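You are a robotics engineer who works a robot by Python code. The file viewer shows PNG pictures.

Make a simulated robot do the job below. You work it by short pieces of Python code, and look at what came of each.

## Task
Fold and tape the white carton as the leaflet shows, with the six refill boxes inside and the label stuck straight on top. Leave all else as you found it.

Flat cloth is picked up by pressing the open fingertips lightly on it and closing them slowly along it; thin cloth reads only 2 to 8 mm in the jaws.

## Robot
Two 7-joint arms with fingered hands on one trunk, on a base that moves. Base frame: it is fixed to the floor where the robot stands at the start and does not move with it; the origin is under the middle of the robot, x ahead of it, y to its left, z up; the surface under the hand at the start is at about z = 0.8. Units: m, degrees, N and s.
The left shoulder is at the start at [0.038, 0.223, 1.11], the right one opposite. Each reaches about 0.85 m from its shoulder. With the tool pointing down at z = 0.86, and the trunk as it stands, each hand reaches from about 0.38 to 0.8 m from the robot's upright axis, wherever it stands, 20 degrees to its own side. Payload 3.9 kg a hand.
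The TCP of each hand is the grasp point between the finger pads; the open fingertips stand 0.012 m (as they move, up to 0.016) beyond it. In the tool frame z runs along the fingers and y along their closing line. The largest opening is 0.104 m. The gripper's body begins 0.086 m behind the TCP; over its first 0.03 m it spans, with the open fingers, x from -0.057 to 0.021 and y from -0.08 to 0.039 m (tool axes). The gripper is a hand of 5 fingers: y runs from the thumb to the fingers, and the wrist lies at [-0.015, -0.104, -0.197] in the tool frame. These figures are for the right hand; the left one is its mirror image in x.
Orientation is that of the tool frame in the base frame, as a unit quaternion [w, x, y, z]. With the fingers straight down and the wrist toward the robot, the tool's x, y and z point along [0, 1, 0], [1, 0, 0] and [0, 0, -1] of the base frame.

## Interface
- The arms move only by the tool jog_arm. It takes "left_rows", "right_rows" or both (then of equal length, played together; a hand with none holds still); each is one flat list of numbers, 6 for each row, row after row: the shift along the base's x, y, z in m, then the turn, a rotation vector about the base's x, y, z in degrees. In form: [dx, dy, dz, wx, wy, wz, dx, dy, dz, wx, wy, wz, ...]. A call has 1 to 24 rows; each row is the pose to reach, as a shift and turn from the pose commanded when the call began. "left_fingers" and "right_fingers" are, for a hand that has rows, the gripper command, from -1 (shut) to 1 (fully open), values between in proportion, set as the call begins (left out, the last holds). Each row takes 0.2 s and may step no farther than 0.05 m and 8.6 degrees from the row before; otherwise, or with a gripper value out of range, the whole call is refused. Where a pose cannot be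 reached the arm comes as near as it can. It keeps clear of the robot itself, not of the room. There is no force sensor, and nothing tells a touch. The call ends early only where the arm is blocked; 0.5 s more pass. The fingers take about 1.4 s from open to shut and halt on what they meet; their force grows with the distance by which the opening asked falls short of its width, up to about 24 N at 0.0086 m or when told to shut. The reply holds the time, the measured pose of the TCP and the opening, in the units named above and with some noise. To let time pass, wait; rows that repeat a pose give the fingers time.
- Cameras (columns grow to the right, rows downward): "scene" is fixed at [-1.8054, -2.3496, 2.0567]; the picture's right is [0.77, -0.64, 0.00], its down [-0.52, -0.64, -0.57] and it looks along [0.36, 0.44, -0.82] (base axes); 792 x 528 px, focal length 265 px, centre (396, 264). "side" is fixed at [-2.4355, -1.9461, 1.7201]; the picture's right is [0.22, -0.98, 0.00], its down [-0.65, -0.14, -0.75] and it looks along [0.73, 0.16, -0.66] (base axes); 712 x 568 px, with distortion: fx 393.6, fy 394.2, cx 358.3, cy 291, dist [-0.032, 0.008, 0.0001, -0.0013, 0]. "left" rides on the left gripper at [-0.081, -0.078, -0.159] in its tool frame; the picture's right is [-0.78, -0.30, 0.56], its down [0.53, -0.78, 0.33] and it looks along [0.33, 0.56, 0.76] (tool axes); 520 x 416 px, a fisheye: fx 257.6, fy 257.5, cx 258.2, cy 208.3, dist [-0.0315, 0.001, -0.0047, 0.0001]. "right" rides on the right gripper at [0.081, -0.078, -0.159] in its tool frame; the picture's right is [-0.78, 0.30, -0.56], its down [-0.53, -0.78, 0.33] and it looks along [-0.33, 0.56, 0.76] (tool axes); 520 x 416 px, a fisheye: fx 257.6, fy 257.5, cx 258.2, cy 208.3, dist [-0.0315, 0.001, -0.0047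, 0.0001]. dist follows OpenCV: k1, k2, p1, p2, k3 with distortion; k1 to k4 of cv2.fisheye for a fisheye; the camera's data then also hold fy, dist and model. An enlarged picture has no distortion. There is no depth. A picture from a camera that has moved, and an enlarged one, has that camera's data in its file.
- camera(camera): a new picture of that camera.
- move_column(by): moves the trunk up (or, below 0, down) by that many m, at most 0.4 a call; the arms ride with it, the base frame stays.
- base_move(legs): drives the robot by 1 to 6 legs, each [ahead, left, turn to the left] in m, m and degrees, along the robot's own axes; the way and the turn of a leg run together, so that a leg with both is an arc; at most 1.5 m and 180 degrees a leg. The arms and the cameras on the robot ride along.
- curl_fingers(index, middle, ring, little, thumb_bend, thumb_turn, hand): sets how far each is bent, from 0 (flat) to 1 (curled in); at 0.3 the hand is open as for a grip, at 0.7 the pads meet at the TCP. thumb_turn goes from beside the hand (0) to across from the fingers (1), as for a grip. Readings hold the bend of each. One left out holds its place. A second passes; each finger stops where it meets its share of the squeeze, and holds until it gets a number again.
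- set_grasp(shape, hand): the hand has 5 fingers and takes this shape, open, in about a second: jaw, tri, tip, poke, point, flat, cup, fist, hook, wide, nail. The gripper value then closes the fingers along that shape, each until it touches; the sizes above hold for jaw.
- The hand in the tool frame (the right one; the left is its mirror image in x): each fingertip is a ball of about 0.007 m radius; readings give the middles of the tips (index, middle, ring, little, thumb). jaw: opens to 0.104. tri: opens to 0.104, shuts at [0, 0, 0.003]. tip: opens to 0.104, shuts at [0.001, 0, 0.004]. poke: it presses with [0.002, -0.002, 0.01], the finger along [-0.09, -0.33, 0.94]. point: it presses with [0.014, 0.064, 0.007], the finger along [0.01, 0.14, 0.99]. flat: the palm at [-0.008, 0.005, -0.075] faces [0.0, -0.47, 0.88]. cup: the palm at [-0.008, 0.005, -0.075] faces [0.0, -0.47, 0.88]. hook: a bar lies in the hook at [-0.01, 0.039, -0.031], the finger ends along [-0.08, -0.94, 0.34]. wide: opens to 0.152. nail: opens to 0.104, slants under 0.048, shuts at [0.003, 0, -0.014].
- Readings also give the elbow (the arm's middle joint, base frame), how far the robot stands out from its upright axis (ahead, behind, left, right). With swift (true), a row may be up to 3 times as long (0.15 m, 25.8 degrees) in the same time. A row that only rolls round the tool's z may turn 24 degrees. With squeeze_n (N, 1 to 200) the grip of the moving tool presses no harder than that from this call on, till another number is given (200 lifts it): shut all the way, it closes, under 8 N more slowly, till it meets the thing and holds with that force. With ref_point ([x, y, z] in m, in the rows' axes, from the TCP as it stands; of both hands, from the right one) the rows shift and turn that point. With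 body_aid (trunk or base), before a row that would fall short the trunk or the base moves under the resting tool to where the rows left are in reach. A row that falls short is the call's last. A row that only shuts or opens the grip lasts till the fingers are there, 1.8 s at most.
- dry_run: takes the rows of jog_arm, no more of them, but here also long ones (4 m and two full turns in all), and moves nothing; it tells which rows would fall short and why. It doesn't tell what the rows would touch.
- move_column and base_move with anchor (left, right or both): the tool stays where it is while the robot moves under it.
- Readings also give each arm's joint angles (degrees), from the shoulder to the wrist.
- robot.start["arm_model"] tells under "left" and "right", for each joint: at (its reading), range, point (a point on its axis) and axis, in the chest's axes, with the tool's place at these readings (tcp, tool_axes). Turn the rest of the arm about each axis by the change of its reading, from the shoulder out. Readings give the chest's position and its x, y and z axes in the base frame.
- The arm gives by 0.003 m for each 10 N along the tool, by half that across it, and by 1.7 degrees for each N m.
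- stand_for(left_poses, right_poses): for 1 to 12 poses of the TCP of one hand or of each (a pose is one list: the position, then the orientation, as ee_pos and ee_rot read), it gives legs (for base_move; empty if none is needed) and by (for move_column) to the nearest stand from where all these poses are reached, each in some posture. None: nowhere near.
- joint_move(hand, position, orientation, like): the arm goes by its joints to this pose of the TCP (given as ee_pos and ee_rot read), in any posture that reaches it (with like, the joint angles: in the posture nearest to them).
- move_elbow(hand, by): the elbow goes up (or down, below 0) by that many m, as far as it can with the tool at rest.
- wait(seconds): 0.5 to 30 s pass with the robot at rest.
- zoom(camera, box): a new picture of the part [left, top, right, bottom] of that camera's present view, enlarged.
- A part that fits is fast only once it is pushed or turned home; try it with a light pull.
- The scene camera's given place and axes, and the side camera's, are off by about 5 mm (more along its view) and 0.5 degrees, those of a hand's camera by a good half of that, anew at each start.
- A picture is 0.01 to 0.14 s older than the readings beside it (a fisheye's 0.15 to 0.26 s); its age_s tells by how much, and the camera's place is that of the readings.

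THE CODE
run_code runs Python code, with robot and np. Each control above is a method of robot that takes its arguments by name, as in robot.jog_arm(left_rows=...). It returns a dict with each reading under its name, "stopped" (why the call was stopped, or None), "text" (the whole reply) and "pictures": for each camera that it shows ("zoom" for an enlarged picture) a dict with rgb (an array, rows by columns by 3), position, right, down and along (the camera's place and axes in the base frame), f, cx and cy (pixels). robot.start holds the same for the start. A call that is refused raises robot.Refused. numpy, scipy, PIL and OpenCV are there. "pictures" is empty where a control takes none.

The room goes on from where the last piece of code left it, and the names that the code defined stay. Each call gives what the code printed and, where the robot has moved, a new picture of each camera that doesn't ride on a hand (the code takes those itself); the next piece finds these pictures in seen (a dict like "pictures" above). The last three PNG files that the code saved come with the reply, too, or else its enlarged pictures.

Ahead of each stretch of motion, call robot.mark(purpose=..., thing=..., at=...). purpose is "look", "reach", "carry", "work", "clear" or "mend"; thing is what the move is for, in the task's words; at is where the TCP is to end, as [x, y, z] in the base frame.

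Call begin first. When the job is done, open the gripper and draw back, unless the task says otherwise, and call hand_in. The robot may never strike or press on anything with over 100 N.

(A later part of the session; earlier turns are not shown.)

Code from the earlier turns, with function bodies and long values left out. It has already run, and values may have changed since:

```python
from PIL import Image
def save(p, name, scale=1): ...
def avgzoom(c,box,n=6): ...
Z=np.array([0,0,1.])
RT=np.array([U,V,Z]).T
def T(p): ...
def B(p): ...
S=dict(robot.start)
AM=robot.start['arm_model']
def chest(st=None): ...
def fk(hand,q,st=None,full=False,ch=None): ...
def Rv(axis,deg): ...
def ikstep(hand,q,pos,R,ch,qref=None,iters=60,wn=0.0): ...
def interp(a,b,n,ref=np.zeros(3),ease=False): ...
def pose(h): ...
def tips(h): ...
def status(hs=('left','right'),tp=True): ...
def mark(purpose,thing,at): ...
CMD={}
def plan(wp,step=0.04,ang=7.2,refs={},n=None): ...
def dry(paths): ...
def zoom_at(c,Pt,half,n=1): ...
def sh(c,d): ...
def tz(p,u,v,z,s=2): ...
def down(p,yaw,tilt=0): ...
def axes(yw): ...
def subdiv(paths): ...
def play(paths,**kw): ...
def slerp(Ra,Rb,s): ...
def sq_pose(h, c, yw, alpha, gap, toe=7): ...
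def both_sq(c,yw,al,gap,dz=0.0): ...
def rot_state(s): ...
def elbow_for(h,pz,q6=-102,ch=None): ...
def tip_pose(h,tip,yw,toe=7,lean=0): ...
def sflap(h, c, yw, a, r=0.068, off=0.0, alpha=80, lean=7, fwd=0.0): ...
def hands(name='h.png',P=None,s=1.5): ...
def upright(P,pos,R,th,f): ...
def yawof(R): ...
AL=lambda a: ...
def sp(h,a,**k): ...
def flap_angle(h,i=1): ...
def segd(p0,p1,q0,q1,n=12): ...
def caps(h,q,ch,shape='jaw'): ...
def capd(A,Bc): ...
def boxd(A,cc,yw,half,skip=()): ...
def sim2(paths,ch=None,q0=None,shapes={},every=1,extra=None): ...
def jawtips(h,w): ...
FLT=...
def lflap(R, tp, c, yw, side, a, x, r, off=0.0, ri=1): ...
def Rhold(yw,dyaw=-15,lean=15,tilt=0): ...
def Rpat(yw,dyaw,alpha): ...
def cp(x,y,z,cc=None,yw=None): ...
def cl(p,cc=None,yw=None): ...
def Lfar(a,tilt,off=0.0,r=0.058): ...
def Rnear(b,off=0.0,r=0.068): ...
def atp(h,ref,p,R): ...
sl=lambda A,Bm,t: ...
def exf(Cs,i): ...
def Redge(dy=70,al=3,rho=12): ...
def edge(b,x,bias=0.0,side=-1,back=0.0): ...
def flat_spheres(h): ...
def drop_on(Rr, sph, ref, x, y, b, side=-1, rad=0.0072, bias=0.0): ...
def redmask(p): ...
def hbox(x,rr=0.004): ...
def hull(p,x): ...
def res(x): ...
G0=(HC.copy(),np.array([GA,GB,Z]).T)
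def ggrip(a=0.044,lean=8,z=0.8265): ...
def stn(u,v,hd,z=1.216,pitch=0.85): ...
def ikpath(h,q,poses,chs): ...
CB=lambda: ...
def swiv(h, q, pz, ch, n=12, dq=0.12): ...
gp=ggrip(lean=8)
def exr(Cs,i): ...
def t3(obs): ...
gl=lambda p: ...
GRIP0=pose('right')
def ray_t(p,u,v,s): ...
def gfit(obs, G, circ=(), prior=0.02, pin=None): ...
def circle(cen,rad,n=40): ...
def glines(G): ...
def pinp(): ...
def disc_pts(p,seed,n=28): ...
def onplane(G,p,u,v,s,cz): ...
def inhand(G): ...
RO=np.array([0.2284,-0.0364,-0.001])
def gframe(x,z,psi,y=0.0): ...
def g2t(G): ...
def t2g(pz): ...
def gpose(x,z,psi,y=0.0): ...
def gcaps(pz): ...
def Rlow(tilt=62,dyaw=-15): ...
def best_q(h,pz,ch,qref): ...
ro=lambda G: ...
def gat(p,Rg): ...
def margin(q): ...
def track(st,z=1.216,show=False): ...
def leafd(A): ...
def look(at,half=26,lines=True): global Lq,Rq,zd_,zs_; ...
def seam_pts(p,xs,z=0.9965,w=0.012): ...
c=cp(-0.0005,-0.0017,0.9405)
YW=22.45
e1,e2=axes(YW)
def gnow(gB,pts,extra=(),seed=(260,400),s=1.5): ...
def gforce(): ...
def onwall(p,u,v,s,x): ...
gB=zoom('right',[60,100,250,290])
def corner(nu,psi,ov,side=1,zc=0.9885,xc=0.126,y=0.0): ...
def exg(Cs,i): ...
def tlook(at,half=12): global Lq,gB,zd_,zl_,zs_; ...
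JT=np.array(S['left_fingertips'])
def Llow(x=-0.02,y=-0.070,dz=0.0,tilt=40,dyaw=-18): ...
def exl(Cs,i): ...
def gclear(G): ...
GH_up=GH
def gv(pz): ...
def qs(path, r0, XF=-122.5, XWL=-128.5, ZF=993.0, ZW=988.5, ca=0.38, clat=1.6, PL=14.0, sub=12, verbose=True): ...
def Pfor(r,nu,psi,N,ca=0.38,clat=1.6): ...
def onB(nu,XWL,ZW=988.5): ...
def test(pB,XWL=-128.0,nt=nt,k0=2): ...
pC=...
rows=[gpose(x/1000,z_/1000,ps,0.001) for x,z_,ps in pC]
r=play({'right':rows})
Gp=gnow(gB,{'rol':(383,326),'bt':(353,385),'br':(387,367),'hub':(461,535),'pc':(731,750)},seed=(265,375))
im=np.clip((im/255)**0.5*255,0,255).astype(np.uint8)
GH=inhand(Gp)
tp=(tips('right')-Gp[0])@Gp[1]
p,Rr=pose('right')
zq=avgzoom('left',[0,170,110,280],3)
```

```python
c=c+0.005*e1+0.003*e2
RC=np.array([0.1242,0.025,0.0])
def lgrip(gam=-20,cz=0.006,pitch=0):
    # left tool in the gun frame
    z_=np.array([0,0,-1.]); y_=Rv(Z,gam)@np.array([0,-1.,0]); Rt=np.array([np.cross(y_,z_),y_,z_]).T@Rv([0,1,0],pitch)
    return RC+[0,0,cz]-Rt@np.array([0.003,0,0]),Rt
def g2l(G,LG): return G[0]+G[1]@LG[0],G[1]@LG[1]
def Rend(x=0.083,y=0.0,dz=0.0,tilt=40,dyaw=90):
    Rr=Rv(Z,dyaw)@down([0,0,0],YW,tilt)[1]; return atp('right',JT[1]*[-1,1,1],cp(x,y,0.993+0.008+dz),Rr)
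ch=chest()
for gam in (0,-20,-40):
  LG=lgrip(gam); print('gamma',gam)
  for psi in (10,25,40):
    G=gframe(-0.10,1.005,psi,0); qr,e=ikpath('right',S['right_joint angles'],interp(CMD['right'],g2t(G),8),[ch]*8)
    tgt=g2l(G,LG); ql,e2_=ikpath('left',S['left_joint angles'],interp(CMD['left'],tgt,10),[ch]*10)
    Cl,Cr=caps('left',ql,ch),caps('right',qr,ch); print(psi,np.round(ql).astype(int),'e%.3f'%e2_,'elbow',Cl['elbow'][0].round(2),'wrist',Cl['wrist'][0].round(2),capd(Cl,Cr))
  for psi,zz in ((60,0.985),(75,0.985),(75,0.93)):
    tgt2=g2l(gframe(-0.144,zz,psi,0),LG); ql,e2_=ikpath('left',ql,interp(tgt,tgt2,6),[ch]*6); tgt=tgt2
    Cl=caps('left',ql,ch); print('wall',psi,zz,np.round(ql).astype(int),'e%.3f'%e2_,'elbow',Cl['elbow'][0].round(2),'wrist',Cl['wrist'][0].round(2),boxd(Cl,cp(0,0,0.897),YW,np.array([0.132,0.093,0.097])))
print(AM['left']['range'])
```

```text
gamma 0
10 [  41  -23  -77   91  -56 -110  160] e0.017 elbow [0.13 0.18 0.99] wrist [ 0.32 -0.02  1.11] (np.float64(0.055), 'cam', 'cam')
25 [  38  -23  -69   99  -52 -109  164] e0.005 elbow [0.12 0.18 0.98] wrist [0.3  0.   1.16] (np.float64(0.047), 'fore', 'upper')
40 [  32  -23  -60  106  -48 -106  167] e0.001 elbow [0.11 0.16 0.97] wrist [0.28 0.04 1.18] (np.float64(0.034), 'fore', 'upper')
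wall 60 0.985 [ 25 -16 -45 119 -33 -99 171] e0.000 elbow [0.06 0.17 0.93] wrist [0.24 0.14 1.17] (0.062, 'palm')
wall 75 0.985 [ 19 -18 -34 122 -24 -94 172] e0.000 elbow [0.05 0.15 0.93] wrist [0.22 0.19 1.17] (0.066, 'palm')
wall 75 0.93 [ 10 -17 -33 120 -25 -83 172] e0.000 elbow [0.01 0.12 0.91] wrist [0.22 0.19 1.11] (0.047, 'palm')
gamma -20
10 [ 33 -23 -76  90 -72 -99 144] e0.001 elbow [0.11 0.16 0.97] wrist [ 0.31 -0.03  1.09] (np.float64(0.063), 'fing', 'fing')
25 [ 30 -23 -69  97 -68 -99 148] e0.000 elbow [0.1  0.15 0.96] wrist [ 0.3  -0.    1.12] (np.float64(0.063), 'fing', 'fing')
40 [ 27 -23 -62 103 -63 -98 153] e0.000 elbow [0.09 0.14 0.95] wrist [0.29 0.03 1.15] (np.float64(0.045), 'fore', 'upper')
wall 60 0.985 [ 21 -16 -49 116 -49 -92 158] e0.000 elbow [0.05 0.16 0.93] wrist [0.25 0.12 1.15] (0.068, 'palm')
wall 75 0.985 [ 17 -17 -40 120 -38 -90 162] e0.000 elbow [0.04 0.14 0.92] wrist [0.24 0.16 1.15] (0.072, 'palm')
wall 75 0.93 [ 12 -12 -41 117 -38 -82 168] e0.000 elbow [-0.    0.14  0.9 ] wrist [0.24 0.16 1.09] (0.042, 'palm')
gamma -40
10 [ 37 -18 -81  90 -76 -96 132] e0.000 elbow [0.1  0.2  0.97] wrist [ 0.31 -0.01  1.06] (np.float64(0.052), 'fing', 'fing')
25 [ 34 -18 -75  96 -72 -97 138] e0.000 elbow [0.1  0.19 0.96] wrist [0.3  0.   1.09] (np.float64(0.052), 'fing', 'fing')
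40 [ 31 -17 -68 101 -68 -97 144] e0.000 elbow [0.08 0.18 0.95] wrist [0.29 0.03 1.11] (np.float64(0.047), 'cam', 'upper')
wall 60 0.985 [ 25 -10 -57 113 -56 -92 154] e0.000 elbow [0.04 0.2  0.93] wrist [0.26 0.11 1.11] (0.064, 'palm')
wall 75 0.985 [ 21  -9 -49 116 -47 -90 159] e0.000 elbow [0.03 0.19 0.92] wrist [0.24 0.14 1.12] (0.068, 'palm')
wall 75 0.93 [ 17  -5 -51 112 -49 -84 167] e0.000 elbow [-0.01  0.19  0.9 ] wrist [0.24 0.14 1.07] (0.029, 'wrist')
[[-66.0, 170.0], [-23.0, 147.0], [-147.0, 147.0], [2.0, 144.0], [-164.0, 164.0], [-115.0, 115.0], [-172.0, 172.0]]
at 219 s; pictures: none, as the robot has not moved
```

```python
LG=lgrip(-32)
back=[gpose(x,z_,psi,0.0) for x,z_,psi in ((-0.148,0.975,56),(-0.152,0.99,51),(-0.150,1.005,45),(-0.142,1.016,39),(-0.131,1.021,33),(-0.120,1.022,27),(-0.110,1.020,22),(-0.105,1.014,19),(-0.104,1.007,18),(-0.104,1.001,18))]
Gh=gframe(-0.095,1.005,21,0); gl=g2l(Gh,LG); pre=sh(gl,-0.075*gl[1][:,2])
L0=CMD['left']; mid=(cp(-0.045,-0.125,1.035),sl(L0[1],pre[1],0.3))
pl=plan({'left':[sh(L0,[0,0,0.015]-0.004*e2),mid,pre]},n=None)['left']; print(len(pl))
pl=plan({'left':[sh(L0,[0,0,0.015]-0.004*e2),mid,pre]},n=len(pl))['left']
n=len(pl); prr=back+[back[-1]]*(n-len(back)) if n>=len(back) else None
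ex=lambda Cs,i:(capd(Cs['left'],gcaps(prr[i])),boxd(Cs['left'],cp(0,0,0.897),YW,np.array([0.132,0.093,0.097])))
q1=sim2({'left':pl,'right':prr},extra=ex)
fut=[gl]+[g2l(gframe(x,zz,psi,0),LG) for x,zz,psi in ((-0.12,1.005,25),(-0.14,0.995,45),(-0.144,0.985,65),(-0.144,0.93,72))]
r=dry({'left':pl[::2]+[pre]+fut[:1],'right':prr[::2]+[prr[-1]]*2})
```

```text
16
0 l [ 54   7 -96 126 -20 -80  74] e0.000 el[0.06 0.35 1.02] r [ 101  -16  -96   55   70 -108  -33] e0.000 el[0.34 0.13 1.27]  | 0.096 cam-upper ((np.float64(0.1), 'fing', 'neck'), (0.01, 'fing'))
1 l [ 52   7 -95 130 -24 -84  76] e0.000 el[0.06 0.34 1.01] r [ 104  -12  -93   61   71 -108  -29] e0.000 el[0.36 0.11 1.28]  | 0.089 cam-upper ((np.float64(0.101), 'palm', 'roll'), (0.03, 'fing'))
2 l [ 49   7 -95 130 -30 -85  80] e0.000 el[0.05 0.34 1.  ] r [ 106   -5  -89   70   73 -108  -25] e0.000 el[0.39 0.09 1.3 ]  | 0.094 cam-upper ((np.float64(0.093), 'fing', 'roll'), (0.038, 'fing'))
3 l [ 46   7 -96 130 -37 -87  85] e0.000 el[0.04 0.33 0.98] r [ 108    2  -85   80   74 -108  -21] e0.000 el[0.42 0.06 1.31]  | 0.098 cam-upper ((np.float64(0.082), 'fing', 'roll'), (0.043, 'fing'))
4 l [ 43   7 -96 130 -44 -88  90] e0.000 el[0.03 0.32 0.97] r [ 108   10  -81   90   75 -106  -17] e0.000 el[0.45 0.03 1.32]  | 0.099 cam-upper ((np.float64(0.069), 'fing', 'roll'), (0.048, 'thumb'))
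5 l [ 41   6 -96 129 -50 -89  94] e0.000 el[0.03 0.31 0.96] r [ 108   18  -78   98   75 -105  -14] e0.000 el[ 0.48 -0.01  1.31]  | 0.097 cam-upper ((np.float64(0.057), 'fing', 'roll'), (0.048, 'thumb'))
6 l [ 39   5 -96 127 -55 -90  98] e0.000 el[0.03 0.3  0.95] r [ 107   25  -75  106   76 -103  -12] e0.000 el[ 0.5  -0.04  1.3 ]  | 0.093 cam-upper ((np.float64(0.049), 'fing', 'roll'), (0.05, 'thumb'))
7 l [ 37   3 -95 126 -59 -92 103] e0.000 el[0.03 0.29 0.95] r [ 106   29  -74  110   75 -101  -10] e0.000 el[ 0.51 -0.06  1.3 ]  | 0.087 cam-upper ((np.float64(0.045), 'fing', 'roll'), (0.054, 'thumb'))
8 l [ 35   1 -94 124 -64 -94 107] e0.000 el[0.03 0.27 0.94] r [ 105   30  -74  112   75 -100   -9] e0.000 el[ 0.51 -0.07  1.29]  | 0.082 cam-upper ((np.float64(0.042), 'fing', 'roll'), (0.059, 'thumb'))
9 l [ 34  -1 -93 122 -67 -96 112] e0.000 el[0.03 0.26 0.94] r [ 105   31  -74  112   74 -100   -9] e0.000 el[ 0.51 -0.07  1.29]  | 0.075 cam-upper ((np.float64(0.04), 'fing', 'roll'), (0.065, 'thumb'))
10 l [ 33  -3 -92 119 -70 -98 116] e0.000 el[0.04 0.24 0.94] r [ 105   31  -74  112   74 -100   -9] e0.000 el[ 0.51 -0.07  1.29]  | 0.069 cam-upper ((np.float64(0.039), 'fing', 'roll'), (0.072, 'thumb'))
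11 l [  31   -6  -90  117  -73 -100  120] e0.000 el[0.04 0.23 0.93] r [ 105   31  -74  112   74 -100   -9] e0.000 el[ 0.51 -0.07  1.29]  | 0.064 cam-upper ((np.float64(0.037), 'fing', 'roll'), (0.081, 'thumb'))
12 l [  30   -9  -88  114  -75 -102  124] e0.000 el[0.05 0.21 0.94] r [ 105   31  -74  112   74 -100   -9] e0.000 el[ 0.51 -0.07  1.29]  | 0.058 cam-upper ((np.float64(0.034), 'fing', 'roll'), (0.09, 'thumb'))
13 l [  30  -13  -86  111  -76 -104  129] e0.000 el[0.06 0.19 0.94] r [ 105   31  -74  112   74 -100   -9] e0.000 el[ 0.51 -0.07  1.29]  | 0.054 cam-upper ((np.float64(0.03), 'fing', 'roll'), (0.097, 'fing'))
14 l [  29  -16  -84  107  -78 -105  133] e0.000 el[0.07 0.18 0.94] r [ 105   31  -74  112   74 -100   -9] e0.000 el[ 0.51 -0.07  1.29]  | 0.050 cam-upper ((np.float64(0.024), 'fing', 'roll'), (0.098, 'palm'))
15 l [  29  -17  -83  106  -78 -106  135] e0.000 el[0.08 0.17 0.94] r [ 105   31  -74  112   74 -100   -9] e0.000 el[ 0.51 -0.07  1.29]  | 0.049 cam-upper ((np.float64(0.022), 'fing', 'roll'), (0.098, 'palm'))
dry: left hand would fall short: row 4, 5, 6, 7, 8, 9, 10 (row 4: the arm would meet the robot's body; short by 0.014 m and 9.0 degrees; no clear posture reaches the last pose from here; it does with the base -0.071 m ahead and -0.071 to the left; it does with the tool turned by [0.0, 3.0, -15.0] degrees about the base axes; with body_aid the robot looks for a place from which the rows are in reach)
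at 219 s; pictures: scene, side
```

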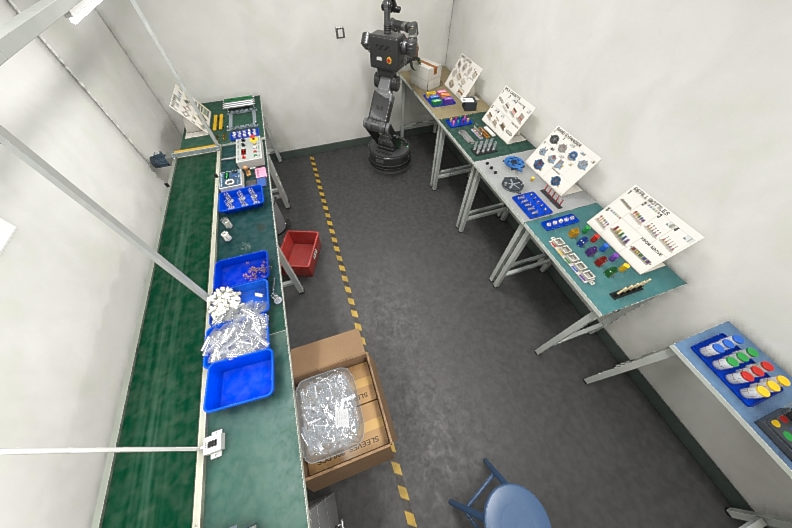

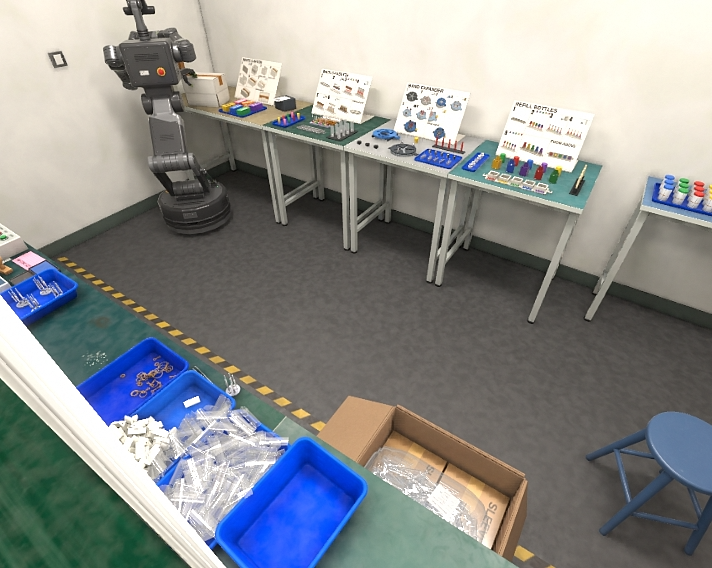

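```python
def best(h,pz,ch,q0,n=10):
    rng=np.array(AM[h]['range']); q,e=ikstep(h,q0,B(pz[0]),RT@pz[1],ch,iters=120)
    if e>2e-3: return None
    out=[]
    for qq in swiv(h,q,pz,ch,n=n,dq=0.16):
        Pj=fk(h,qq,full=True,ch=ch)[2]; el=(Pj[3]-ch[0])@ch[1]; wr=(Pj[5]-ch[0])@ch[1]
        body=min(np.hypot(max(p_[0]-0.12,0),max(abs(p_[1])-0.13,0)) for p_ in np.linspace(el,wr,6))
        m=np.minimum(qq-rng[:,0],rng[:,1]-qq).min(); out.append((min(m,(body-0.07)*300,(0.44-T(Pj[3])[1])*300),qq,T(Pj[3])))
    return max(out,key=lambda t:t[0])
Gh=gframe(-0.095,1.005,21,0); ql0=np.array([35,5,-70,105,-70,-85,135.]); qr0=np.array([105,20,-74,105,74,-100,-9.])
res=[]
for gam in (-15,-35):
  LG=lgrip(gam); gl=g2l(Gh,LG); pre=sh(gl,-0.06*gl[1][:,2]); wallp=g2l(gframe(-0.144,0.93,72,0),LG); putp=g2l(G0,LG)
  for hd in (5,15,25):
    for u in (-0.04,0.04):
      for v in (-0.05,0.02,0.09):
        ch=stn(u,v,hd); o=[best('left',p_,ch,ql0,6) for p_ in (pre,wallp)]+[best('right',g2t(Gh),ch,qr0,6),best('left',putp,ch,np.array([60,10,-50,60,40,-70,50.]),4)]
        print(gam,hd,u,v,[None if x is None else int(x[0]) for x in o],[None if x is None else np.round(x[1]).astype(int).tolist() for x in o[:3]])
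```

```text
-15 5 -0.04 -0.05 [5, 0, 4, None] [[26, -5, -46, 114, -83, -109, 140], [8, 0, -9, 129, -39, -89, 172], [115, -19, -90, 55, 92, -69, -51]]
-15 5 -0.04 0.02 [0, -15, 18, None] [[30, -12, -53, 104, -86, -115, 143], [6, -12, -16, 127, -54, -87, 172], [115, -5, -90, 74, 90, -69, -45]]
-15 5 -0.04 0.09 [None, None, 31, None] [None, None, [114, 8, -89, 88, 89, -70, -43]]
-15 5 0.04 -0.05 [-2, 0, 6, None] [[20, -2, -55, 127, -93, -115, 133], [-4, 2, -10, 144, -40, -91, 172], [119, -17, -88, 71, 89, -71, -35]]
-15 5 0.04 0.02 [-11, -16, 19, 9] [[19, -13, -59, 116, -100, -115, 135], [-6, -9, -23, 141, -58, -89, 172], [123, -4, -92, 88, 92, -67, -30]]
-15 5 0.04 0.09 [None, None, 31, 9] [None, None, [122, 8, -91, 102, 91, -68, -29]]
-15 15 -0.04 -0.05 [5, 0, 16, None] [[31, -8, -53, 107, -76, -109, 144], [13, -4, -17, 122, -39, -87, 172], [114, -6, -92, 66, 88, -71, -42]]
-15 15 -0.04 0.02 [2, -21, 29, None] [[31, -18, -58, 97, -82, -112, 146], [9, -16, -23, 120, -53, -84, 172], [115, 7, -91, 83, 87, -72, -37]]
-15 15 -0.04 0.09 [None, None, 41, None] [None, None, [119, 19, -95, 97, 90, -69, -36]]
-15 15 0.04 -0.05 [0, 0, 16, None] [[24, -5, -60, 122, -85, -115, 136], [3, 2, -19, 137, -39, -91, 172], [118, -7, -90, 79, 87, -74, -28]]
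-15 15 0.04 0.02 [-8, -17, 28, None] [[22, -16, -65, 111, -93, -115, 138], [-1, -9, -29, 135, -54, -89, 172], [118, 5, -89, 96, 86, -76, -24]]
-15 15 0.04 0.09 [None, None, 35, None] [None, None, [127, 17, -97, 109, 93, -68, -22]]
-15 25 -0.04 -0.05 [6, -5, 28, None] [[32, -15, -57, 101, -73, -105, 147], [18, -8, -24, 114, -38, -83, 172], [111, 6, -88, 77, 80, -78, -35]]
-15 25 -0.04 0.02 [0, -21, 41, None] [[37, -21, -67, 91, -71, -115, 152], [12, -19, -29, 113, -51, -81, 172], [120, 18, -97, 93, 88, -72, -31]]
-15 25 -0.04 0.09 [None, None, 38, None] [None, None, [129, 29, -107, 105, 93, -65, -30]]
-15 25 0.04 -0.05 [0, -1, 26, None] [[29, -8, -67, 117, -78, -115, 140], [8, 0, -26, 130, -36, -89, 172], [118, 4, -91, 88, 85, -78, -21]]
-15 25 0.04 0.02 [-5, -20, 38, None] [[25, -19, -71, 107, -85, -115, 141], [3, -10, -35, 129, -51, -88, 172], [123, 15, -95, 103, 88, -75, -17]]
-15 25 0.04 0.09 [None, None, 28, None] [None, None, [133, 26, -103, 116, 94, -68, -16]]
-35 5 -0.04 -0.05 [8, 5, 4, None] [[27, 2, -51, 113, -87, -107, 128], [7, 2, -14, 125, -54, -86, 165], [115, -19, -90, 55, 92, -69, -51]]
-35 5 -0.04 0.02 [5, 0, 18, None] [[28, -8, -55, 103, -93, -109, 129], [12, 3, -29, 122, -59, -99, 172], [115, -5, -90, 74, 90, -69, -45]]
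-35 5 -0.04 0.09 [0, -13, 31, None] [[28, -20, -57, 90, -98, -110, 132], [10, -10, -34, 116, -72, -96, 172], [114, 8, -89, 88, 89, -70, -43]]
-35 5 0.04 -0.05 [0, 3, 6, None] [[23, 6, -61, 125, -96, -115, 120], [-4, 10, -19, 139, -54, -93, 168], [119, -17, -88, 71, 89, -71, -35]]
-35 5 0.04 0.02 [-2, -3, 19, None] [[23, -6, -64, 115, -102, -115, 120], [1, 8, -36, 135, -65, -104, 172], [123, -4, -92, 88, 92, -67, -30]]
-35 5 0.04 0.09 [-10, -16, 31, None] [[21, -17, -66, 102, -107, -115, 124], [2, -2, -44, 128, -76, -105, 172], [122, 8, -91, 102, 91, -68, -29]]
-35 15 -0.04 -0.05 [8, 3, 16, None] [[29, -5, -55, 106, -84, -102, 131], [14, 3, -25, 118, -50, -88, 168], [114, -6, -92, 66, 88, -71, -42]]
-35 15 -0.04 0.02 [4, 0, 29, None] [[33, -12, -63, 97, -86, -110, 133], [16, -2, -35, 115, -58, -94, 172], [115, 7, -91, 83, 87, -72, -37]]
-35 15 -0.04 0.09 [0, -21, 41, None] [[34, -23, -66, 84, -89, -113, 136], [11, -15, -38, 109, -71, -91, 172], [119, 19, -95, 97, 90, -69, -36]]
-35 15 0.04 -0.05 [2, 3, 16, None] [[26, 2, -66, 120, -89, -112, 124], [4, 9, -28, 133, -52, -93, 168], [118, -7, -90, 79, 87, -74, -28]]
-35 15 0.04 0.02 [0, -4, 28, None] [[26, -9, -70, 110, -95, -115, 124], [8, 5, -42, 129, -61, -102, 172], [118, 5, -89, 96, 86, -76, -24]]
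-35 15 0.04 0.09 [-7, -18, 35, None] [[23, -20, -72, 98, -100, -115, 127], [5, -6, -49, 123, -72, -102, 172], [127, 17, -97, 109, 93, -68, -22]]
-35 25 -0.04 -0.05 [11, 2, 28, None] [[34, -9, -63, 100, -78, -103, 136], [19, -3, -32, 110, -49, -84, 168], [111, 6, -88, 77, 80, -78, -35]]
-35 25 -0.04 0.02 [4, -6, 41, None] [[33, -19, -67, 91, -83, -106, 137], [18, -8, -41, 108, -57, -90, 172], [120, 18, -97, 93, 88, -72, -31]]
-35 25 -0.04 0.09 [None, -21, 38, None] [None, [11, -21, -42, 102, -70, -86, 172], [129, 29, -107, 105, 93, -65, -30]]
-35 25 0.04 -0.05 [3, 3, 26, None] [[28, -4, -69, 115, -85, -108, 128], [10, 6, -35, 126, -49, -90, 168], [118, 4, -91, 88, 85, -78, -21]]
-35 25 0.04 0.02 [0, -4, 38, None] [[30, -13, -77, 106, -88, -115, 128], [12, 2, -48, 124, -57, -99, 172], [123, 15, -95, 103, 88, -75, -17]]
-35 25 0.04 0.09 [None, -20, 28, None] [None, [8, -9, -54, 118, -69, -98, 172], [133, 26, -103, 116, 94, -68, -16]]
at 219 s; pictures: none, as the robot has not moved
```

```python
def rgrip(gam=15,beta=20,cz=0.008):
    z_=np.array([0,0,-1.]); y_=Rv(Z,gam)@np.array([0,-1.,0]); Rt=np.array([np.cross(y_,z_),y_,z_]).T@Rv([0,1,0],beta)
    return RC+[0,0,cz]-Rt@np.array([-0.003,0,0.003]),Rt
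print(rgrip(0,25)[1].round(2))
rngR=np.array(AM['right']['range'])
def marg(q): return int(np.minimum(q-rngR[:,0],rngR[:,1]-q).min())
ch=stn(0.04,-0.023,45)
for gam in (0,20,40):
  for beta in (0,25):
    RG=rgrip(gam,beta); q=np.array([100,50,-70,130,72,-80,0.]); s=''; prev=None
    keys=[gframe(-0.10,1.005,15),gframe(-0.144,0.985,60),gframe(-0.144,0.93,68),gframe(-0.144,0.86,65),gframe(-0.11,0.922,15),gframe(0.03,0.922,0),gframe(0.144,0.90,-35),gframe(0.144,0.86,-45)]
    print('gam',gam,'beta',beta)
    for G in keys:
        pz=g2l(G,RG); q,e=ikpath('right',q,interp(prev,pz,6) if prev else [pz]*3,[ch]*6); prev=pz
        Cr=caps('right',q,ch); low=min((round(min(a[0][2],a[1][2])-a[2],3),k) for k,a in Cr.items())
        print('   ',cl(ro(G)).round(2),np.round(q).astype(int),'e%.3f'%e,'el',Cr['elbow'][0].round(2),'wr',cl(Cr['wrist'][0]).round(2),'cam',cl(Cr['cam'][0]).round(2),low)
    o=best('right',g2l(G0,RG),ch,np.array([70,40,-50,40,60,-60,40.]),5); print('    pick',None if o is None else (int(o[0]),np.round(o[1]).astype(int)))
```

```text
-98  123   32 -102  -38] e0.000 el [0.48 0.   1.23] wr [-0.16 -0.21  1.19] cam [-0.09 -0.17  1.12] (np.float64(1.039), 'palm')
    [-0.14  0.    0.93] [  89   11 -105  116   30 -101  -39] e0.000 el [0.47 0.03 1.2 ] wr [-0.19 -0.21  1.13] cam [-0.11 -0.17  1.07] (np.float64(0.972), 'palm')
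    [-0.14  0.    0.86] [  82   11 -112  113   20  -97  -33] e0.000 el [0.46 0.02 1.16] wr [-0.18 -0.21  1.06] cam [-0.1  -0.17  0.99] (np.float64(0.907), 'palm')
    [-0.11  0.    0.92] [  79   50 -118  144  -27  -85    1] e0.000 el [ 0.53 -0.19  1.16] wr [ 0.02 -0.21  1.08] cam [ 0.02 -0.17  0.98] (np.float64(0.956), 'cam')
    [ 0.03 -0.    0.92] [  75   95 -130  143  -74  -55   39] e0.000 el [ 0.43 -0.41  1.21] wr [ 0.2  -0.21  1.04] cam [ 0.17 -0.17  0.94] (np.float64(0.92), 'cam')
    [0.14 0.   0.9 ] [  66   88 -146  107 -100  -99  102] e0.000 el [ 0.45 -0.39  1.19] wr [ 0.35 -0.21  0.9 ] cam [ 0.27 -0.17  0.84] (np.float64(0.815), 'cam')
    [0.14 0.   0.86] [  42   72 -132   92  -91 -115  112] e0.000 el [ 0.47 -0.34  1.12] wr [ 0.34 -0.21  0.82] cam [ 0.26 -0.17  0.78] (np.float64(0.754), 'cam')
    pick (30, array([ 61,  11, -33,  33,   6, -61,  49]))
gam 0 beta 25
    [-0.1 -0.   1. ] [ 93  53 -85 144  35 -85  -3] e0.027 el [ 0.53 -0.2   1.22] wr [ 0.   -0.17  1.24] cam [ 0.   -0.17  1.14] (np.float64(1.109), 'fing')
    [-0.14  0.    0.98] [  99    8  -96  107   56 -106  -25] e0.000 el [0.45 0.04 1.26] wr [-0.23 -0.19  1.23] cam [-0.16 -0.19  1.15] (np.float64(1.045), 'fing')
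    [-0.14  0.    0.93] [  94    1 -103   98   54 -105  -27] e0.000 el [0.43 0.07 1.23] wr [-0.27 -0.19  1.16] cam [-0.18 -0.19  1.1 ] (np.float64(0.976), 'fing')
    [-0.14  0.    0.86] [  87    2 -109   98   46 -100  -21] e0.000 el [0.43 0.07 1.19] wr [-0.25 -0.19  1.09] cam [-0.17 -0.19  1.03] (np.float64(0.912), 'fing')
    [-0.11  0.    0.92] [  89   50 -104  144   15  -81    7] e0.009 el [ 0.53 -0.18  1.2 ] wr [-0.   -0.18  1.16] cam [-0.   -0.19  1.05] (np.float64(1.023), 'fing')
    [ 0.03 -0.    0.92] [  84  106 -114  144  -15  -28   14] e0.058 el [ 0.38 -0.45  1.22] wr [ 0.21 -0.16  1.11] cam [ 0.19 -0.17  1.01] (np.float64(0.984), 'cam')
    [0.14 0.   0.9 ] [ 126  147 -139  110  -18   44   19] e0.000 el [ 0.19 -0.45  1.05] wr [ 0.39 -0.19  0.97] cam [ 0.31 -0.19  0.9 ] (np.float64(0.877), 'cam')
    [0.14 0.   0.86] [ 135  147 -147   94  -11   56   12] e0.024 el [ 0.21 -0.43  1.02] wr [ 0.41 -0.17  0.9 ] cam [ 0.32 -0.18  0.84] (np.float64(0.819), 'cam')
    pick (49, array([ 52,  27, -42,  51,  32, -46,  60]))
gam 20 beta 0
    [-0.1 -0.   1. ] [  93   51 -100  144   14  -90  -24] e0.060 el [ 0.53 -0.19  1.22] wr [-0.   -0.17  1.19] cam [ 0.04 -0.14  1.09] (np.float64(1.073), 'cam')
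    [-0.14  0.    0.98] [  99   10 -101  117   47 -106  -49] e0.000 el [0.46 0.03 1.26] wr [-0.2  -0.21  1.2 ] cam [-0.11 -0.17  1.15] (np.float64(1.033), 'fing')
    [-0.14  0.    0.93] [  94    4 -108  109   45 -105  -51] e0.000 el [0.44 0.06 1.23] wr [-0.23 -0.21  1.13] cam [-0.13 -0.17  1.1 ] (np.float64(0.966), 'fing')
    [-0.14  0.    0.86] [  87    4 -115  106   36 -100  -45] e0.000 el [0.44 0.06 1.19] wr [-0.22 -0.21  1.06] cam [-0.12 -0.17  1.03] (np.float64(0.901), 'fing')
    [-0.11  0.    0.92] [  89   44 -119  144   -5  -90  -12] e0.009 el [ 0.53 -0.15  1.2 ] wr [-0.   -0.2   1.11] cam [ 0.03 -0.17  1.01] (np.float64(0.99), 'cam')
    [ 0.03 -0.    0.92] [  89  100 -135  144  -49  -44    4] e0.041 el [ 0.41 -0.43  1.2 ] wr [ 0.2  -0.19  1.06] cam [ 0.21 -0.16  0.96] (np.float64(0.94), 'cam')
    [0.14 0.   0.9 ] [  76  101 -147  112 -109  -75   91] e0.000 el [ 0.4  -0.44  1.21] wr [ 0.36 -0.21  0.93] cam [ 0.31 -0.17  0.85] (np.float64(0.827), 'cam')
    [0.14 0.   0.86] [  57   77 -147   97  -95 -104   96] e0.000 el [ 0.47 -0.35  1.16] wr [ 0.36 -0.21  0.86] cam [ 0.3  -0.17  0.78] (np.float64(0.759), 'cam')
    pick (36, array([ 57,  15, -30,  39,  18, -55,  24]))
gam 20 beta 25
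    [-0.1 -0.   1. ] [100  43 -89 141  49 -96 -13] e0.000 el [ 0.53 -0.14  1.26] wr [-0.04 -0.19  1.26] cam [ 0.   -0.19  1.16] (np.float64(1.093), 'fing')
    [-0.14  0.    0.98] [ 102    0 -102   96   64 -112  -37] e0.000 el [0.42 0.07 1.27] wr [-0.28 -0.19  1.21] cam [-0.18 -0.19  1.17] (np.float64(1.034), 'fing')
    [-0.14  0.    0.93] [  95   -7 -109   87   62 -111  -39] e0.000 el [0.39 0.1  1.23] wr [-0.31 -0.19  1.13] cam [-0.21 -0.19  1.1 ] (np.float64(0.967), 'fing')
    [-0.14  0.    0.86] [  89   -7 -114   86   56 -105  -34] e0.000 el [0.39 0.1  1.2 ] wr [-0.3  -0.19  1.07] cam [-0.2  -0.19  1.04] (np.float64(0.902), 'fing')
    [-0.11  0.    0.92] [  97   39 -106  140   33  -91   -3] e0.000 el [ 0.53 -0.12  1.24] wr [-0.05 -0.19  1.18] cam [-0.01 -0.19  1.08] (np.float64(1.01), 'fing')
    [ 0.03 -0.    0.92] [  95  100 -115  144   15  -49  -20] e0.096 el [ 0.41 -0.43  1.2 ] wr [ 0.18 -0.14  1.14] cam [ 0.2  -0.15  1.03] (np.float64(0.991), 'fing')
    [0.14 0.   0.9 ] [ 102  131 -135  118    7   28  -13] e0.000 el [ 0.25 -0.49  1.16] wr [ 0.38 -0.19  1.02] cam [ 0.33 -0.19  0.92] (np.float64(0.901), 'cam')
    [0.14 0.   0.86] [ 123  140 -147  104   -9   41   -1] e0.013 el [ 0.22 -0.47  1.07] wr [ 0.4  -0.18  0.94] cam [ 0.33 -0.19  0.86] (np.float64(0.833), 'cam')
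    pick (35, array([ 53,  19, -15,  38,  43, -49,   9]))
gam 40 beta 0
    [-0.1 -0.   1. ] [ 101   43 -101  144   32  -97  -35] e0.028 el [ 0.53 -0.15  1.26] wr [-0.03 -0.19  1.21] cam [ 0.04 -0.16  1.14] (np.float64(1.074), 'palm')
    [-0.14  0.    0.98] [ 103    4 -105  109   58 -110  -61] e0.000 el [0.44 0.05 1.28] wr [-0.23 -0.21  1.19] cam [-0.13 -0.17  1.18] (np.float64(1.028), 'fing')
    [-0.14  0.    0.93] [  97   -3 -113  100   56 -109  -63] e0.000 el [0.41 0.08 1.24] wr [-0.26 -0.21  1.12] cam [-0.16 -0.17  1.13] (np.float64(0.963), 'fing')
    [-0.14  0.    0.86] [  90   -3 -118   98   49 -104  -57] e0.000 el [0.41 0.08 1.2 ] wr [-0.25 -0.21  1.06] cam [-0.15 -0.17  1.06] (np.float64(0.897), 'fing')
    [-0.11  0.    0.92] [  97   36 -119  143   16  -95  -23] e0.000 el [ 0.53 -0.11  1.23] wr [-0.03 -0.21  1.13] cam [ 0.04 -0.17  1.05] (np.float64(0.989), 'palm')
    [ 0.03 -0.    0.92] [ 101  100 -139  144  -19  -49  -34] e0.088 el [ 0.41 -0.43  1.19] wr [ 0.19 -0.18  1.08] cam [ 0.24 -0.14  0.99] (np.float64(0.953), 'palm')
    [0.14 0.   0.9 ] [ 121  147 -143  118  -15   29  -33] e0.001 el [ 0.18 -0.46  1.07] wr [ 0.36 -0.21  0.97] cam [ 0.34 -0.17  0.87] (np.float64(0.852), 'cam')
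    [0.14 0.   0.86] [ 130  147 -147  104   -9   41  -38] e0.055 el [ 0.2  -0.45  1.03] wr [ 0.39 -0.19  0.92] cam [ 0.36 -0.14  0.83] (np.float64(0.808), 'cam')
    pick (32, array([ 58,  16, -24,  35,  34, -52,  -8]))
gam 40 beta 25
    [-0.1 -0.   1. ] [ 105   33  -94  134   59 -106  -21] e0.000 el [ 0.52 -0.09  1.29] wr [-0.09 -0.19  1.26] cam [-0.02 -0.19  1.18] (np.float64(1.08), 'fing')
    [-0.14  0.    0.98] [ 105   -9 -112   87   73 -115  -48] e0.000 el [0.38 0.1  1.29] wr [-0.32 -0.19  1.18] cam [-0.21 -0.19  1.17] (np.float64(1.023), 'palm')
    [-0.14  0.    0.93] [  97  -16 -120   76   71 -114  -52] e0.000 el [0.35 0.12 1.24] wr [-0.34 -0.19  1.1 ] cam [-0.23 -0.19  1.1 ] (np.float64(0.953), 'palm')
    [-0.14  0.    0.86] [  89  -17 -124   73   67 -109  -47] e0.000 el [0.35 0.12 1.2 ] wr [-0.33 -0.19  1.04] cam [-0.23 -0.19  1.04] (np.float64(0.889), 'palm')
    [-0.11  0.    0.92] [ 105   27 -113  132   50  -96   -9] e0.000 el [ 0.51 -0.06  1.28] wr [-0.1  -0.19  1.18] cam [-0.03 -0.19  1.1 ] (np.float64(0.997), 'fing')
    [ 0.03 -0.    0.92] [ 111   83 -128  144   24  -74  -26] e0.093 el [ 0.47 -0.36  1.22] wr [ 0.12 -0.13  1.16] cam [ 0.17 -0.14  1.06] (np.float64(0.987), 'fing')
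    [0.14 0.   0.9 ] [  82  124 -123  127   37   13  -51] e0.000 el [ 0.29 -0.49  1.23] wr [ 0.35 -0.19  1.05] cam [ 0.33 -0.19  0.95] (np.float64(0.927), 'cam')
    [0.14 0.   0.86] [  94  118 -143  114   40   29  -53] e0.000 el [ 0.31 -0.48  1.19] wr [ 0.37 -0.19  0.98] cam [ 0.34 -0.19  0.88] (np.float64(0.854), 'cam')
    pick None
at 219 s; pictures: none, as the robot has not moved
```

```python
print('FLT',FLT if not isinstance(FLT,dict) else {k:np.round(v,3) for k,v in FLT.items()})
TH=np.array([0.0,-0.068,0.0]); MI=np.array([0.011,0.068,0.001])
def Lturn(th,cc=None,zt=0.993,ang=38,tilt=-9,xm=0.112,dz=0.0,out=0.0):
    # left hand: middle tip on the near wall's right end, thumb on top; all turned by th about the carton's middle
    Rr=down([0,0,0],YW-90-ang,tilt)[1]; p=cp(xm,-(0.0925+0.0075+out),0,cc)-Rr@MI; p[2]=zt+0.007+dz-(Rr@TH)[2]
    o=cp(0,0,0,cc); Rz=Rv(Z,th); return o+Rz@(p-o),Rz@Rr
pz=Lturn(0); print('thumb',cl(pz[0]+pz[1]@TH).round(3),'mid',cl(pz[0]+pz[1]@MI).round(3))
GH=GH_up
for (u,v,hd) in ((0.04,-0.02,15),(0.04,-0.02,25),(0.04,0.03,10),(0.0,-0.04,20),(0.04,-0.06,20)):
    ch=stn(u,v,hd); print('stance',u,v,hd); q=np.array([80,50,-70,90,60,-70,0.]); prev=None
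    for th in (0,45,90,135,180):
        pz=Lturn(th); q,e=ikpath('left',q,interp(prev,pz,6) if prev else [pz]*3,[ch]*6); prev=pz; Cl=caps('left',q,ch)
        o=best('left',pz,ch,q,5)
        print('  ',th,np.round(q).astype(int),'e%.3f'%e,'el',Cl['elbow'][0].round(2),'best',None if o is None else (int(o[0]),np.round(o[1]).astype(int),o[2].round(2)))
    q=np.array([100,80,-62,136,85,-83,-20.]); prev=None
    for x,zz,psi in ((0.11,1.005,0),(0.14,0.99,-45),(0.14,0.948,-62),(0.22,0.96,-58)):
        pz=gpose(x,zz,psi); q,e=ikpath('right',q,interp(prev,pz,8) if prev else [pz]*3,[ch]*8); prev=pz; Cr=caps('right',q,ch)
        print('   R',psi,np.round(q).astype(int),'e%.3f'%e,'el',Cr['elbow'][0].round(2),capd(Cl,Cr),capd(Cl,gcaps(pz)))
GH=inhand(Gp)
```

```text
FLT {'right': array([[ 0.011,  0.094, -0.02 ],
       [-0.01 ,  0.104, -0.018],
       [-0.033,  0.096, -0.021],
       [-0.055,  0.074, -0.035]]), 'left': array([[-0.011,  0.094, -0.02 ],
       [ 0.01 ,  0.105, -0.019],
       [ 0.033,  0.096, -0.021],
       [ 0.055,  0.074, -0.035]])}
thumb [-0.    -0.026  1.   ] mid [ 0.112 -0.1    0.978]
stance 0.04 -0.02 15
   0 [ 78  10 -76  84  98 -82 -49] e0.000 el [0.29 0.32 1.15] best (34, array([ 86,  11, -87,  84, 107, -74, -51]), array([0.3 , 0.33, 1.19]))
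   45 [ 81   9 -79  81  81 -70  -6] e0.000 el [0.3  0.31 1.16] best (32, array([ 89,  10, -90,  81,  90, -62,  -5]), array([0.3 , 0.32, 1.2 ]))
   90 [ 83   9 -82  79  64 -73  40] e0.000 el [0.3  0.31 1.18] best (32, array([ 87,   9, -88,  79,  68, -69,  42]), array([0.3 , 0.32, 1.2 ]))
   135 [ 84  10 -83  78  55 -90  81] e0.000 el [0.3  0.32 1.18] best (32, array([  96,   10, -100,   78,   69,  -79,   87]), array([0.3 , 0.32, 1.24]))
   180 [  82   11  -80   80   56 -112  121] e0.000 el [0.29 0.33 1.17] best (21, array([ 101,   10, -107,   80,   80,  -94,  128]), array([0.3 , 0.32, 1.27]))
   R 0 [ 93  55 -65 114  91 -62 -44] e0.000 el [ 0.37 -0.43  1.23] (np.float64(0.035), 'fore', 'fing') (np.float64(0.089), 'fore', 'handle')
   R -45 [  47   74  -46   92  163  -49 -111] e0.000 el [ 0.27 -0.51  1.15] (np.float64(0.214), 'cam', 'fing') (np.float64(0.144), 'thumb', 'roller')
   R -62 [  23   57  -23   74  164  -64 -117] e0.000 el [ 0.26 -0.47  1.05] (np.float64(0.268), 'cam', 'fing') (np.float64(0.152), 'thumb', 'roller')
   R -58 [  33   59  -25   59  160  -77 -113] e0.000 el [ 0.29 -0.47  1.08] (np.float64(0.326), 'upper', 'upper') (np.float64(0.226), 'thumb', 'roller')
stance 0.04 -0.02 25
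   0 [ 79  -3 -77  73  99 -84 -57] e0.000 el [0.26 0.29 1.16] best (21, array([ 90,  -2, -92,  73, 114, -73, -60]), array([0.27, 0.3 , 1.21]))
   45 [ 82  -4 -80  70  85 -69 -14] e0.000 el [0.27 0.29 1.17] best (19, array([ 89,  -3, -91,  70,  95, -62, -14]), array([0.27, 0.29, 1.21]))
   90 [ 85  -4 -85  67  68 -69  33] e0.000 el [0.27 0.29 1.19] best (19, array([ 89,  -4, -90,  67,  73, -65,  34]), array([0.27, 0.29, 1.21]))
   135 [ 87  -3 -87  67  59 -84  76] e0.000 el [0.27 0.29 1.2 ] best (19, array([ 87,  -3, -87,  67,  59, -84,  76]), array([0.27, 0.29, 1.2 ]))
   180 [  86   -2  -86   68   59 -105  115] e0.000 el [0.26 0.3  1.19] best (19, array([  96,   -2, -102,   68,   75,  -95,  120]), array([0.27, 0.29, 1.24]))
   R 0 [ 93  69 -64 122  92 -63 -40] e0.000 el [ 0.39 -0.43  1.23] (np.float64(0.035), 'fore', 'fing') (np.float64(0.089), 'fore', 'handle')
   R -45 [ 148  100 -147   99  164  -48 -113] e0.023 el [ 0.27 -0.52  1.17] (np.float64(0.217), 'cam', 'fing') (np.float64(0.144), 'thumb', 'roller')
   R -62 [ 170  136 -147   83  139  -72 -100] e0.073 el [ 0.22 -0.44  0.99] (np.float64(0.324), 'upper', 'upper') (np.float64(0.152), 'thumb', 'roller')
   R -58 [ 170  119 -147   70  154  -77 -109] e0.099 el [ 0.26 -0.49  1.06] (np.float64(0.324), 'upper', 'upper') (np.float64(0.226), 'thumb', 'roller')
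stance 0.04 0.03 10
   0 [ 78   9 -76  85  95 -80 -43] e0.000 el [0.32 0.34 1.15] best (30, array([ 74,   8, -70,  85,  91, -84, -42]), array([0.32, 0.33, 1.13]))
   45 [ 81   8 -79  82  78 -70   1] e0.000 el [0.33 0.33 1.16] best (31, array([  96,    8, -101,   82,   96,  -53,    3]), array([0.33, 0.33, 1.24]))
   90 [ 83   8 -82  80  61 -76  47] e0.000 el [0.33 0.33 1.17] best (31, array([ 83,   8, -82,  80,  61, -76,  47]), array([0.33, 0.33, 1.17]))
   135 [ 83   9 -82  80  54 -94  87] e0.000 el [0.33 0.34 1.18] best (31, array([  99,    8, -104,   80,   72,  -79,   94]), array([0.33, 0.34, 1.26]))
   180 [  82   11  -80   81   58 -115  128] e0.000 el [0.32 0.35 1.17] best (19, array([ 101,    9, -107,   81,   83,  -96,  135]), array([0.32, 0.34, 1.27]))
   R 0 [ 92  56 -65 111  97 -62 -54] e0.000 el [ 0.33 -0.41  1.23] (np.float64(0.035), 'fore', 'fing') (np.float64(0.089), 'fore', 'handle')
   R -45 [  52   69  -48   82  160  -59 -109] e0.000 el [ 0.25 -0.46  1.14] (np.float64(0.214), 'cam', 'fing') (np.float64(0.144), 'thumb', 'roller')
   R -62 [  35   54  -33   62  164  -74 -116] e0.000 el [ 0.26 -0.42  1.06] (np.float64(0.268), 'cam', 'fing') (np.float64(0.152), 'thumb', 'roller')
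   R -58 [  50   53  -36   41  158  -89 -114] e0.000 el [ 0.3  -0.41  1.09] (np.float64(0.326), 'upper', 'upper') (np.float64(0.226), 'thumb', 'roller')
stance 0.0 -0.04 20
   0 [ 80   1 -76  66  99 -85 -62] e0.000 el [0.24 0.27 1.16] best (25, array([ 90,   2, -92,  66, 116, -75, -65]), array([0.25, 0.28, 1.21]))
   45 [ 82   0 -79  63  87 -70 -20] e0.000 el [0.25 0.26 1.17] best (23, array([ 89,   0, -90,  63,  98, -63, -20]), array([0.25, 0.27, 1.21]))
   90 [ 86  -1 -84  60  71 -67  27] e0.000 el [0.25 0.26 1.19] best (22, array([ 89,  -1, -90,  60,  76, -64,  28]), array([0.25, 0.26, 1.21]))
   135 [ 88   0 -88  59  60 -80  71] e0.000 el [0.25 0.27 1.2 ] best (22, array([ 88,   0, -88,  59,  60, -80,  71]), array([0.25, 0.27, 1.2 ]))
   180 [  88    2  -87   61   60 -102  111] e0.000 el [0.25 0.28 1.2 ] best (22, array([  97,    1, -104,   61,   77,  -92,  115]), array([0.25, 0.27, 1.25]))
   R 0 [ 92  56 -66 109  90 -62 -46] e0.000 el [ 0.36 -0.42  1.23] (np.float64(0.035), 'fore', 'fing') (np.float64(0.089), 'fore', 'handle')
   R -45 [  46   75  -45   87  164  -49 -111] e0.000 el [ 0.27 -0.51  1.16] (np.float64(0.214), 'cam', 'fing') (np.float64(0.144), 'thumb', 'roller')
   R -62 [  24   57  -21   69  164  -65 -117] e0.000 el [ 0.26 -0.47  1.05] (np.float64(0.268), 'cam', 'fing') (np.float64(0.152), 'thumb', 'roller')
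   R -58 [  34   59  -24   53  160  -77 -114] e0.000 el [ 0.29 -0.47  1.08] (np.float64(0.326), 'upper', 'upper') (np.float64(0.226), 'thumb', 'roller')
stance 0.04 -0.06 20
   0 [ 79   9 -76  81 100 -84 -56] e0.000 el [0.27 0.29 1.15] best (33, array([ 90,  10, -92,  81, 114, -72, -59]), array([0.27, 0.3 , 1.21]))
   45 [ 81   8 -79  78  85 -70 -13] e0.000 el [0.27 0.29 1.17] best (31, array([ 89,   9, -90,  78,  94, -62, -13]), array([0.27, 0.29, 1.2 ]))
   90 [ 84   8 -83  75  67 -70  33] e0.000 el [0.27 0.29 1.18] best (31, array([ 88,   8, -89,  75,  72, -67,  35]), array([0.27, 0.29, 1.2 ]))
   135 [ 86   9 -85  75  57 -86  75] e0.000 el [0.27 0.29 1.19] best (31, array([ 89,   9, -91,  75,  61, -82,  78]), array([0.27, 0.29, 1.21]))
   180 [  84   10  -83   76   57 -107  115] e0.000 el [0.27 0.3  1.18] best (25, array([ 102,    8, -110,   76,   82,  -89,  122]), array([0.27, 0.29, 1.27]))
   R 0 [ 93  55 -66 116  86 -64 -37] e0.000 el [ 0.41 -0.44  1.23] (np.float64(0.035), 'fore', 'fing') (np.float64(0.089), 'fore', 'handle')
   R -45 [  32   78  -33   99  164  -41 -111] e0.000 el [ 0.29 -0.55  1.16] (np.float64(0.214), 'cam', 'fing') (np.float64(0.144), 'thumb', 'roller')
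   R -62 [  12   58  -13   82  164  -57 -117] e0.000 el [ 0.27 -0.51  1.05] (np.float64(0.268), 'cam', 'fing') (np.float64(0.152), 'thumb', 'roller')
   R -58 [  18   63  -14   70  163  -68 -114] e0.000 el [ 0.29 -0.52  1.08] (np.float64(0.326), 'upper', 'upper') (np.float64(0.226), 'thumb', 'roller')
at 219 s; pictures: none, as the robot has not moved
```

```python
print('GRIP0',GRIP0[0].round(4), 'gp',gp[0].round(4), yawof(gp[1]) if False else '')
GH=GH_up
for (u,v,hd) in ((0.04,-0.023,45),(0.04,-0.06,45),(0.04,-0.04,38),(0.04,-0.02,35),(0.04,-0.06,35),(0.05,-0.03,30)):
    ch=stn(u,v,hd); print('stance',u,v,hd); q=np.array([80,0,-76,70,100,-84,-57.]); prev=None; s=''
    for th in (0,90,180):
        pz=Lturn(th); q,e=ikpath('left',q,interp(prev,pz,12) if prev else [pz]*3,[ch]*12); prev=pz; s+=' %s e%.3f'%(np.round(q).astype(int),e)
    print('  L',s)
    q=np.array([100,80,-62,136,85,-83,-20.]); prev=None; s=''
    for x,zz,psi in ((0.11,1.005,0),(0.14,0.99,-45),(0.14,0.948,-62)):
        pz=gpose(x,zz,psi); q,e=ikpath('right',q,interp(prev,pz,8) if prev else [pz]*3,[ch]*8); prev=pz; s+=' %s e%.3f'%(np.round(q).astype(int),e)
    print('  R',s)
    o=best('right',GRIP0,ch,np.array([70,30,-50,40,30,-60,40.]),5); print('  pick',None if o is None else (int(o[0]),np.round(o[1]).astype(int),o[2].round(2)))
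GH=inhand(Gp)
```

```text
GRIP0 [0.7786 0.1849 0.8252] gp [0.7788 0.1866 0.8265] 
stance 0.04 -0.023 45
  L  [ 87 -23 -89  50 113 -83 -75] e0.042 [ 89 -23 -91  43  82 -62  15] e0.089 [ 88 -23 -90  43  60 -95 100] e0.068
  R  [ 97 100 -62 134  97 -65 -37] e0.000 [ 122  133 -108  107  150  -57 -100] e0.000 [ 137  139 -127   89  159  -69 -112] e0.000
  pick (44, array([ 50,  22, -20,  46,  13, -57,  40]), array([ 0.46, -0.08,  1.03]))
stance 0.04 -0.06 45
  L  [ 83 -23 -81  51 104 -88 -77] e0.004 [ 89 -23 -91  43  84 -61  10] e0.048 [ 91 -23 -94  42  65 -91  98] e0.029
  R  [ 96  92 -62 133  91 -67 -30] e0.000 [ 120  130 -110  111  151  -49 -100] e0.000 [ 137  137 -131   94  161  -62 -115] e0.000
  pick (31, array([ 56,  14, -14,  34,   5, -52,  38]), array([ 0.45, -0.07,  1.05]))
stance 0.04 -0.04 38
  L  [ 81 -17 -78  59 100 -87 -69] e0.000 [ 87 -19 -87  52  76 -64  19] e0.000 [ 90 -17 -93  53  64 -95 105] e0.000
  R  [ 95  85 -63 130  92 -65 -34] e0.000 [ 113  118 -112  107  164  -47 -111] e0.000 [ 144  129 -142   90  164  -63 -117] e0.000
  pick (14, array([ 65,   6, -15,  16,   4, -44,  34]), array([ 0.44, -0.05,  1.09]))
stance 0.04 -0.02 35
  L  [ 81 -15 -78  62 100 -86 -65] e0.000 [ 87 -18 -87  55  74 -65  24] e0.000 [ 90 -15 -92  56  63 -98 109] e0.000
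  R  [ 95  84 -63 129  94 -64 -38] e0.000 [ 116  115 -115  104  164  -50 -111] e0.000 [ 148  126 -146   86  164  -65 -116] e0.000
  pick (12, array([ 68,   8, -50,  15,  34, -41,  38]), array([ 0.45, -0.05,  1.1 ]))
stance 0.04 -0.06 35
  L  [ 81 -10 -78  64 101 -87 -68] e0.000 [ 86 -13 -86  57  74 -65  21] e0.000 [ 89 -11 -91  57  62 -97 106] e0.000
  R  [ 94  76 -64 127  88 -65 -31] e0.000 [ 119  111 -119  108  164  -43 -111] e0.000 [ 157  132 -147   91  152  -61 -109] e0.003
  pick None
stance 0.05 -0.03 30
  L  [ 80  -6 -78  72  99 -85 -59] e0.000 [ 86  -8 -85  66  70 -68  30] e0.000 [  87   -6  -87   67   60 -103  113] e0.000
  R  [ 94  75 -64 127  91 -64 -35] e0.000 [ 126  108 -126  105  164  -46 -111] e0.000 [ 170  138 -147   88  139  -71  -99] e0.000
  pick None
at 219 s; pictures: none, as the robot has not moved
```

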